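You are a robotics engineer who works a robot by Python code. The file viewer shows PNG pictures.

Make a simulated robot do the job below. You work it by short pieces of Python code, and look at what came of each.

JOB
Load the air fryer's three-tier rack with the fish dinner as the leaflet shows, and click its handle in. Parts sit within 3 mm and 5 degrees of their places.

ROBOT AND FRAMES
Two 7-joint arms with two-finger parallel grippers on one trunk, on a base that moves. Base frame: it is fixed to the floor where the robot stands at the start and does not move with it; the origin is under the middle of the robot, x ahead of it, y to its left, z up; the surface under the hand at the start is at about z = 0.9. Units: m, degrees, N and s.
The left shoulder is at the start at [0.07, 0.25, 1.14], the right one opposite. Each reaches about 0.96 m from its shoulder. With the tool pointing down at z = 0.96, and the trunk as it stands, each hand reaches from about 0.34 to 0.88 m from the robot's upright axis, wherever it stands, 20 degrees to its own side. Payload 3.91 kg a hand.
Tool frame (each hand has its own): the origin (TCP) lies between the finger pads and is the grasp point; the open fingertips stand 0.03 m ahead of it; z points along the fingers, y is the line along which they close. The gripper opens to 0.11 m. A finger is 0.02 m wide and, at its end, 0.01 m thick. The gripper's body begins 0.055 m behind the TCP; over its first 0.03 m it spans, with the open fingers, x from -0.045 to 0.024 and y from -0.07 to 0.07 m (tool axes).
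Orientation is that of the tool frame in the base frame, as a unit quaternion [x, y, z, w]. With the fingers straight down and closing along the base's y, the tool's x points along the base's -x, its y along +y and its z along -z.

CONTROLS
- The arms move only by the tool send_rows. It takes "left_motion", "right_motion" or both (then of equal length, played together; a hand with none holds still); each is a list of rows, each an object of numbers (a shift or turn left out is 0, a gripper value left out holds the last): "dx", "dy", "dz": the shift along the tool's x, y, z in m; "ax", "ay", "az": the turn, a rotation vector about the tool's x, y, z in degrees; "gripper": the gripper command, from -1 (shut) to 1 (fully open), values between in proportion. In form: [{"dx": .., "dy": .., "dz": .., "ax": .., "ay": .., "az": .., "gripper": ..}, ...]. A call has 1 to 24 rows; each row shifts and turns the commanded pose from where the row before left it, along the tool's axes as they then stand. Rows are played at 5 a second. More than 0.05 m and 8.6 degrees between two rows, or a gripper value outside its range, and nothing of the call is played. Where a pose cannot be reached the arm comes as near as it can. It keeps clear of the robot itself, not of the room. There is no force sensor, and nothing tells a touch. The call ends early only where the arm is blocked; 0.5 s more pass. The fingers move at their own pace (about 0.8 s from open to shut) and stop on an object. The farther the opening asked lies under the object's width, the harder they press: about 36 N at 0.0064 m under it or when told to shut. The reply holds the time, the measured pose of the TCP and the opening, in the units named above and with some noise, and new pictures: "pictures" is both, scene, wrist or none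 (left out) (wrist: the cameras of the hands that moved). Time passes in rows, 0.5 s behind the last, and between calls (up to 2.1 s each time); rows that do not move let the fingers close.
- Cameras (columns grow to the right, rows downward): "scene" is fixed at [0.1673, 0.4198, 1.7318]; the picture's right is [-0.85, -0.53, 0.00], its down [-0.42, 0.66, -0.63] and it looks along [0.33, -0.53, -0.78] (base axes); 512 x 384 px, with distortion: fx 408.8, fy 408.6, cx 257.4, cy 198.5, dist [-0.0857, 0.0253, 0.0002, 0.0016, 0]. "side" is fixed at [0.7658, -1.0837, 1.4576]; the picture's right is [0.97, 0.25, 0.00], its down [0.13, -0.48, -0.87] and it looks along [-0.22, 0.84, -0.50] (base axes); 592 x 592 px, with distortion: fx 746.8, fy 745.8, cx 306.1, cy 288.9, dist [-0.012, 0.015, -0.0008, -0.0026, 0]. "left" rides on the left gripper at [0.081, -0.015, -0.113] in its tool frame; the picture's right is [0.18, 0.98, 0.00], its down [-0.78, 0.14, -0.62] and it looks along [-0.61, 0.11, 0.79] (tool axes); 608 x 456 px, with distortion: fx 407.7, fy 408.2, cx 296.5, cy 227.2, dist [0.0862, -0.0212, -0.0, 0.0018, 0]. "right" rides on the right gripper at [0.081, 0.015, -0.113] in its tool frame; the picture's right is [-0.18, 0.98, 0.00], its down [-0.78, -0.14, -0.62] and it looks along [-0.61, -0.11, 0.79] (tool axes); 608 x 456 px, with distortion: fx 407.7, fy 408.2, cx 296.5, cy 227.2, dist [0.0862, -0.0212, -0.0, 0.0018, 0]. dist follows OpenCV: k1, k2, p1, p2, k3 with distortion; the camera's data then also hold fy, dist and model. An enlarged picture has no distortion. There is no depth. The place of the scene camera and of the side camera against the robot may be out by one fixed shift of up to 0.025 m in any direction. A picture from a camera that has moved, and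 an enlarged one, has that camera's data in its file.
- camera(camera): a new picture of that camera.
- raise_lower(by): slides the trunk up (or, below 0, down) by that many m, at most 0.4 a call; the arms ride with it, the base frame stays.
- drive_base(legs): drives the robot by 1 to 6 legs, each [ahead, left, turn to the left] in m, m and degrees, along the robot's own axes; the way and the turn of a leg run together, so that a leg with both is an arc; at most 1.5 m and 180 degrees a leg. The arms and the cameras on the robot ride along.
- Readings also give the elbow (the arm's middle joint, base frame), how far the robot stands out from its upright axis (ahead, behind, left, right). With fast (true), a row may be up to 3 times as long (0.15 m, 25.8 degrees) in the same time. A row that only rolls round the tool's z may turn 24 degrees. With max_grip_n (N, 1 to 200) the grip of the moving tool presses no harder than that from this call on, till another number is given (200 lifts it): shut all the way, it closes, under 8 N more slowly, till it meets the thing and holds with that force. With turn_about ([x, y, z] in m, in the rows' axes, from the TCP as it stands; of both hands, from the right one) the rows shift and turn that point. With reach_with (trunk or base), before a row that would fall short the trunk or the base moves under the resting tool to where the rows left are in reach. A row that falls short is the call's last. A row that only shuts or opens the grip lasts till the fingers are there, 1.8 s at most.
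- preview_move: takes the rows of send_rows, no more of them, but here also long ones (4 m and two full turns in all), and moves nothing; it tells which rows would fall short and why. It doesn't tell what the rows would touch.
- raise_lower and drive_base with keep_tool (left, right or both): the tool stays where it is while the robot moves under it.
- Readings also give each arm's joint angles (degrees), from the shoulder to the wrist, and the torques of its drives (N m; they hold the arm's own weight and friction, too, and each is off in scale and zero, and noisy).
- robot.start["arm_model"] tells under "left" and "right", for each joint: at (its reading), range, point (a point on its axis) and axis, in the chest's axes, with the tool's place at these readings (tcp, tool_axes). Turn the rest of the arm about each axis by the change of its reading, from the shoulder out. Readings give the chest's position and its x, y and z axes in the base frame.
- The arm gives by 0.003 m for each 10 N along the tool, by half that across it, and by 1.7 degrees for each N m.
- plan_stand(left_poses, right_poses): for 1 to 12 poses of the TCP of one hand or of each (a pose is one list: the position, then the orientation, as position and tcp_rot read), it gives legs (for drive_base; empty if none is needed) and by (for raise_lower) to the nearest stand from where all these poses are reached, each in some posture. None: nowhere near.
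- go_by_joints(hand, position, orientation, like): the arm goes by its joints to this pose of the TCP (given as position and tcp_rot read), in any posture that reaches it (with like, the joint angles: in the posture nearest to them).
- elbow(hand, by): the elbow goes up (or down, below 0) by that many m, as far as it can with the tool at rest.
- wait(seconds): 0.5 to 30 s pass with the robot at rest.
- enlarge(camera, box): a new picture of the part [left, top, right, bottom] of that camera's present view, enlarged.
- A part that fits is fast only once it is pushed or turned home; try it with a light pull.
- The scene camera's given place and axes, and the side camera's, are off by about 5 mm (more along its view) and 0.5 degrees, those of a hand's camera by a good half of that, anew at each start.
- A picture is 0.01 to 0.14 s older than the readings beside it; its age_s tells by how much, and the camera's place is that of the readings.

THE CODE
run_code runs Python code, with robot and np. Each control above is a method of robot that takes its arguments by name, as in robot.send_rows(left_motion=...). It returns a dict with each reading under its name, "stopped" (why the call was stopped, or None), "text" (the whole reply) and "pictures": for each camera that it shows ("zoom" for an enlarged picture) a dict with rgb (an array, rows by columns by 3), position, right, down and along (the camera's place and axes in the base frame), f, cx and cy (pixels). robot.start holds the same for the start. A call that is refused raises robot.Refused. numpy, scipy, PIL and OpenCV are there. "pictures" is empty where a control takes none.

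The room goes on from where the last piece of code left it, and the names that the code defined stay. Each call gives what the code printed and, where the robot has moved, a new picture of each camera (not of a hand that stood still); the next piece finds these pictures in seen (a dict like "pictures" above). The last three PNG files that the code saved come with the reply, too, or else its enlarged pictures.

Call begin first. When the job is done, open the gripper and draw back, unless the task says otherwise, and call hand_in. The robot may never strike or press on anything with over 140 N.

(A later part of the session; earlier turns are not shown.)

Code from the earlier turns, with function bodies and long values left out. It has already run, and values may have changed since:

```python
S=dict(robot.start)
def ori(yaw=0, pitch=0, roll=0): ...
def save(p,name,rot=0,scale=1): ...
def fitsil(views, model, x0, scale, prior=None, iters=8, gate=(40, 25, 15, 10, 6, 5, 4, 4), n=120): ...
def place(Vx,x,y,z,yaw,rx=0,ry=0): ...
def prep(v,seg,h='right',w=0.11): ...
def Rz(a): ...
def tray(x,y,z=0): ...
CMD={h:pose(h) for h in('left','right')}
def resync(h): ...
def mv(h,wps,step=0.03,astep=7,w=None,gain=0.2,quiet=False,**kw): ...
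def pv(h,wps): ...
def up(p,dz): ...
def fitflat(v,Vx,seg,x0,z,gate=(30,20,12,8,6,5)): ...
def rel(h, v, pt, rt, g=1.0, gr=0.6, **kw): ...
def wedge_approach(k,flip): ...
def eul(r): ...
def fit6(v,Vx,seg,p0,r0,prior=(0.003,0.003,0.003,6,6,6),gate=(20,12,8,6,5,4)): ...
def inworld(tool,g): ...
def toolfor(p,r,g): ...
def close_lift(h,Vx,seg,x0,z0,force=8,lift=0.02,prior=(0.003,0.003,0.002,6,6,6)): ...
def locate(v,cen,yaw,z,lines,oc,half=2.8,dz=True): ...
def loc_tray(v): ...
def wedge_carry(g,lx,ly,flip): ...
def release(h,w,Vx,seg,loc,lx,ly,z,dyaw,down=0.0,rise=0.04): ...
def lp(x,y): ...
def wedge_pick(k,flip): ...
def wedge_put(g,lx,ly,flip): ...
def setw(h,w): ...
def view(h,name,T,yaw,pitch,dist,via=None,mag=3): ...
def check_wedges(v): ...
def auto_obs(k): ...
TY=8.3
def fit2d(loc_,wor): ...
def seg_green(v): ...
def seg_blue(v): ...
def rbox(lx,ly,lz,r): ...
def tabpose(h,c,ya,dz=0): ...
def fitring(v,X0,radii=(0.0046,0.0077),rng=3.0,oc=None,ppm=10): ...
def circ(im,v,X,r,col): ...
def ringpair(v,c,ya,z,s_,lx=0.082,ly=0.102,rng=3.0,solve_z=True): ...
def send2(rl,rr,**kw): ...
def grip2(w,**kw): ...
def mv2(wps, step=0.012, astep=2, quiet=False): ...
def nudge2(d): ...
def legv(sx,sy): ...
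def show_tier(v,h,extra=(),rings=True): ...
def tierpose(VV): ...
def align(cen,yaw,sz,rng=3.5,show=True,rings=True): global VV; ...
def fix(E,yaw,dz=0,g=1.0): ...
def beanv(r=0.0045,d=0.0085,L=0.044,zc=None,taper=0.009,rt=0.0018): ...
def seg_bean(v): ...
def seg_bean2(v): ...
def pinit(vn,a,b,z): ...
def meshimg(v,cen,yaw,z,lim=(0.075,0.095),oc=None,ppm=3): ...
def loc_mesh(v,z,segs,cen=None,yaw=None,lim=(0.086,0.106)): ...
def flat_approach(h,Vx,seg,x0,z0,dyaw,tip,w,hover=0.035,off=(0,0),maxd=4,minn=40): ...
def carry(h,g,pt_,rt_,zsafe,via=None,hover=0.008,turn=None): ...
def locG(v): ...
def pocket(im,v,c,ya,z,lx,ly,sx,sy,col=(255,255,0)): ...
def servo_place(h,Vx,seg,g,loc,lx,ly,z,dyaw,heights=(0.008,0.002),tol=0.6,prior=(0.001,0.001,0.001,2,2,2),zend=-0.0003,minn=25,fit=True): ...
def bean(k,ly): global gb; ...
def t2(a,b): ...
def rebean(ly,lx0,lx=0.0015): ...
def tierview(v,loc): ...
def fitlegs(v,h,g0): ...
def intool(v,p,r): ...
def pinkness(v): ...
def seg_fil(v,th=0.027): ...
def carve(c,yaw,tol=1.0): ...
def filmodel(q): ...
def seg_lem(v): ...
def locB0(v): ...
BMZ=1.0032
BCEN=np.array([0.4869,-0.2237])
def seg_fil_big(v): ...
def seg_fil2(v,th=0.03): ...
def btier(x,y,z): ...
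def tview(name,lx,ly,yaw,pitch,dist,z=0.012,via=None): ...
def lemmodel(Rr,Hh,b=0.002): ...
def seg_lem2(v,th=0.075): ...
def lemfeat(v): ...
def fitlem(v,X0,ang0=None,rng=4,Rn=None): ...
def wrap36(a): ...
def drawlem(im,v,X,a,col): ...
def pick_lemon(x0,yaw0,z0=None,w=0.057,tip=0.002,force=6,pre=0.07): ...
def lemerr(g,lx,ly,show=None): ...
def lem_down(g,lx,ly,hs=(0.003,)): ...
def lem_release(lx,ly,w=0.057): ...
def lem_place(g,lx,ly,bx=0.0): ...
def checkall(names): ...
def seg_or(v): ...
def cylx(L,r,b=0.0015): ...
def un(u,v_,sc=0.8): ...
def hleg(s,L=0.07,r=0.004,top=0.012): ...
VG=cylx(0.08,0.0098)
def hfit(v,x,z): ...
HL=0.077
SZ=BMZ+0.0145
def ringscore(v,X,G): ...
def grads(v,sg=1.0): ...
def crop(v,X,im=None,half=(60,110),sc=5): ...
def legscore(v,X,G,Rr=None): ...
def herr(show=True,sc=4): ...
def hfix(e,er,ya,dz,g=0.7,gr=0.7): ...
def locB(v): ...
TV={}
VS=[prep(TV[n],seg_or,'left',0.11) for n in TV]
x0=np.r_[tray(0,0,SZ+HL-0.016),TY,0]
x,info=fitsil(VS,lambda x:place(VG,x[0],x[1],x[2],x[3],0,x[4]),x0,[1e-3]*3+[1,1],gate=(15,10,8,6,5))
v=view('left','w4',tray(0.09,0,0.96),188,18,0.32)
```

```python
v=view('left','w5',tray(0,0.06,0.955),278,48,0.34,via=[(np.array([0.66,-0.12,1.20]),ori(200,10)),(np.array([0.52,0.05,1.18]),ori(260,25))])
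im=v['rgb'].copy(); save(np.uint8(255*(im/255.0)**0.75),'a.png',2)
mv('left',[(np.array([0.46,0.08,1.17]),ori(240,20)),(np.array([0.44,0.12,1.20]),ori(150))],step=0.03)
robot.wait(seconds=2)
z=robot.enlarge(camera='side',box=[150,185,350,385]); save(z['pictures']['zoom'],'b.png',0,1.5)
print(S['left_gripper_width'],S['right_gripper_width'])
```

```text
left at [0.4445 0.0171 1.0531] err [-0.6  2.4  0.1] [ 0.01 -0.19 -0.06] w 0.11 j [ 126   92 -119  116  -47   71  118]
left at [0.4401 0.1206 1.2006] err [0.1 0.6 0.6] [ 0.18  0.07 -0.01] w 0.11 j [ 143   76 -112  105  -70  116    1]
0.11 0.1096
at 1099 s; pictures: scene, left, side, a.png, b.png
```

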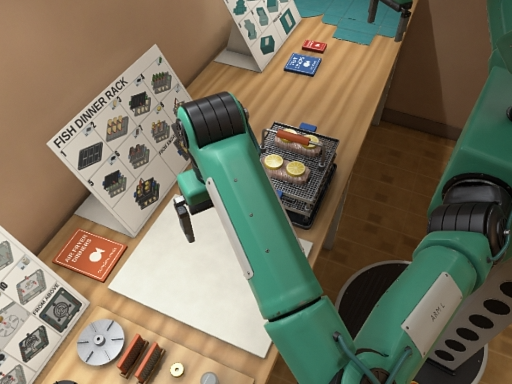

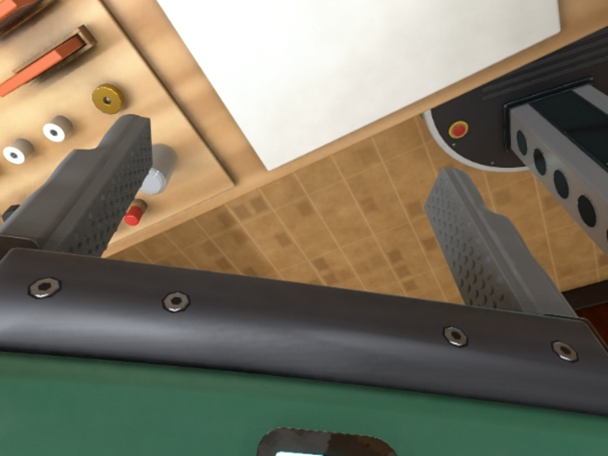

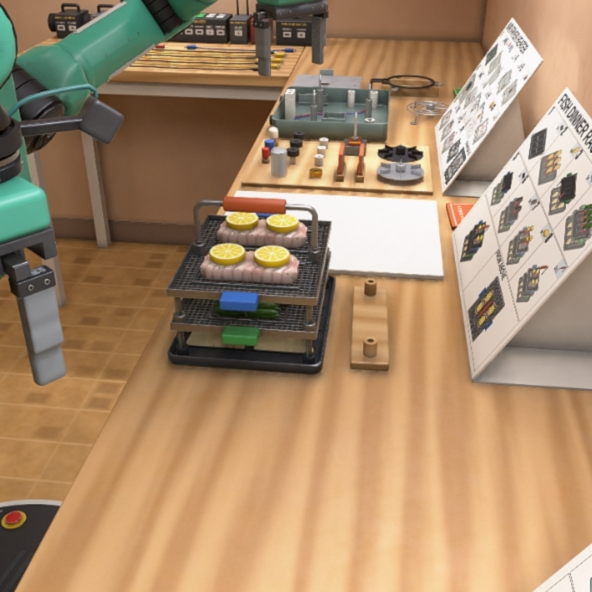

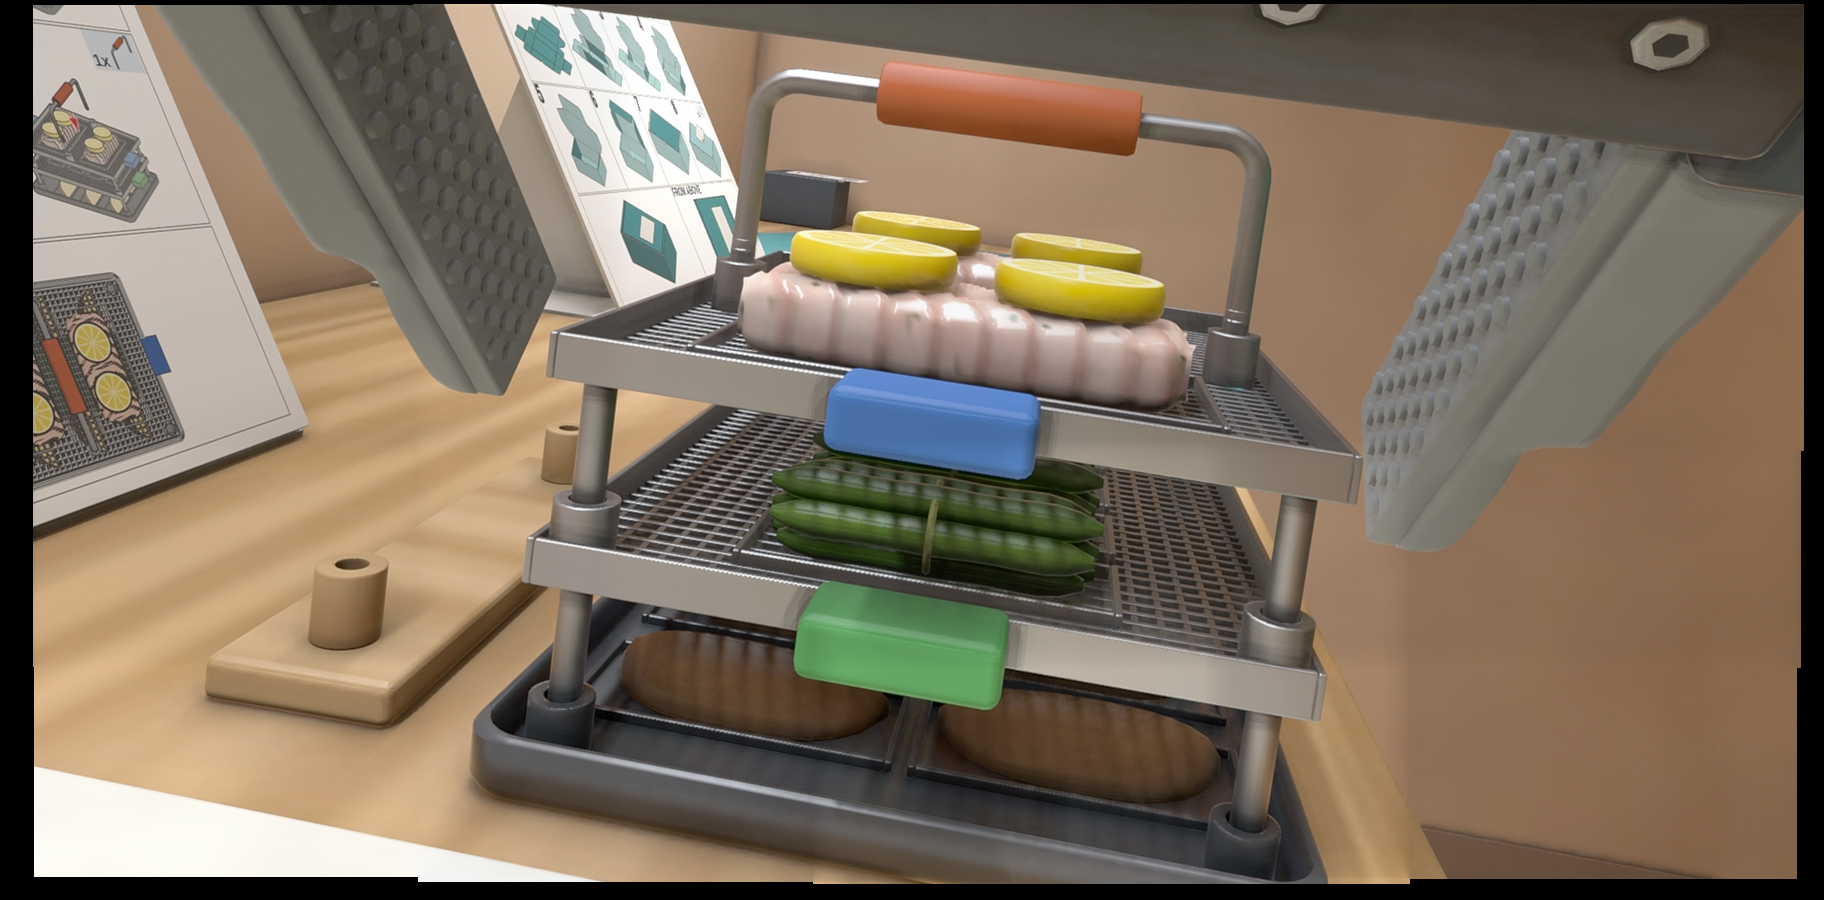

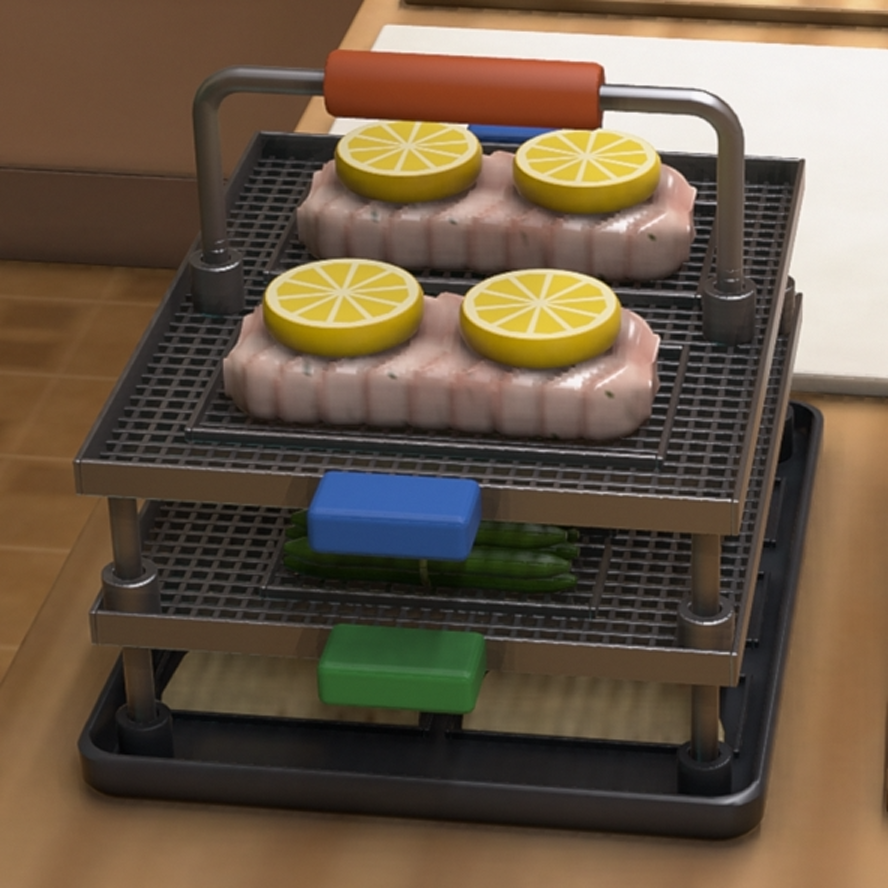

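Request:
hand_in()

```text
Handed in.
```

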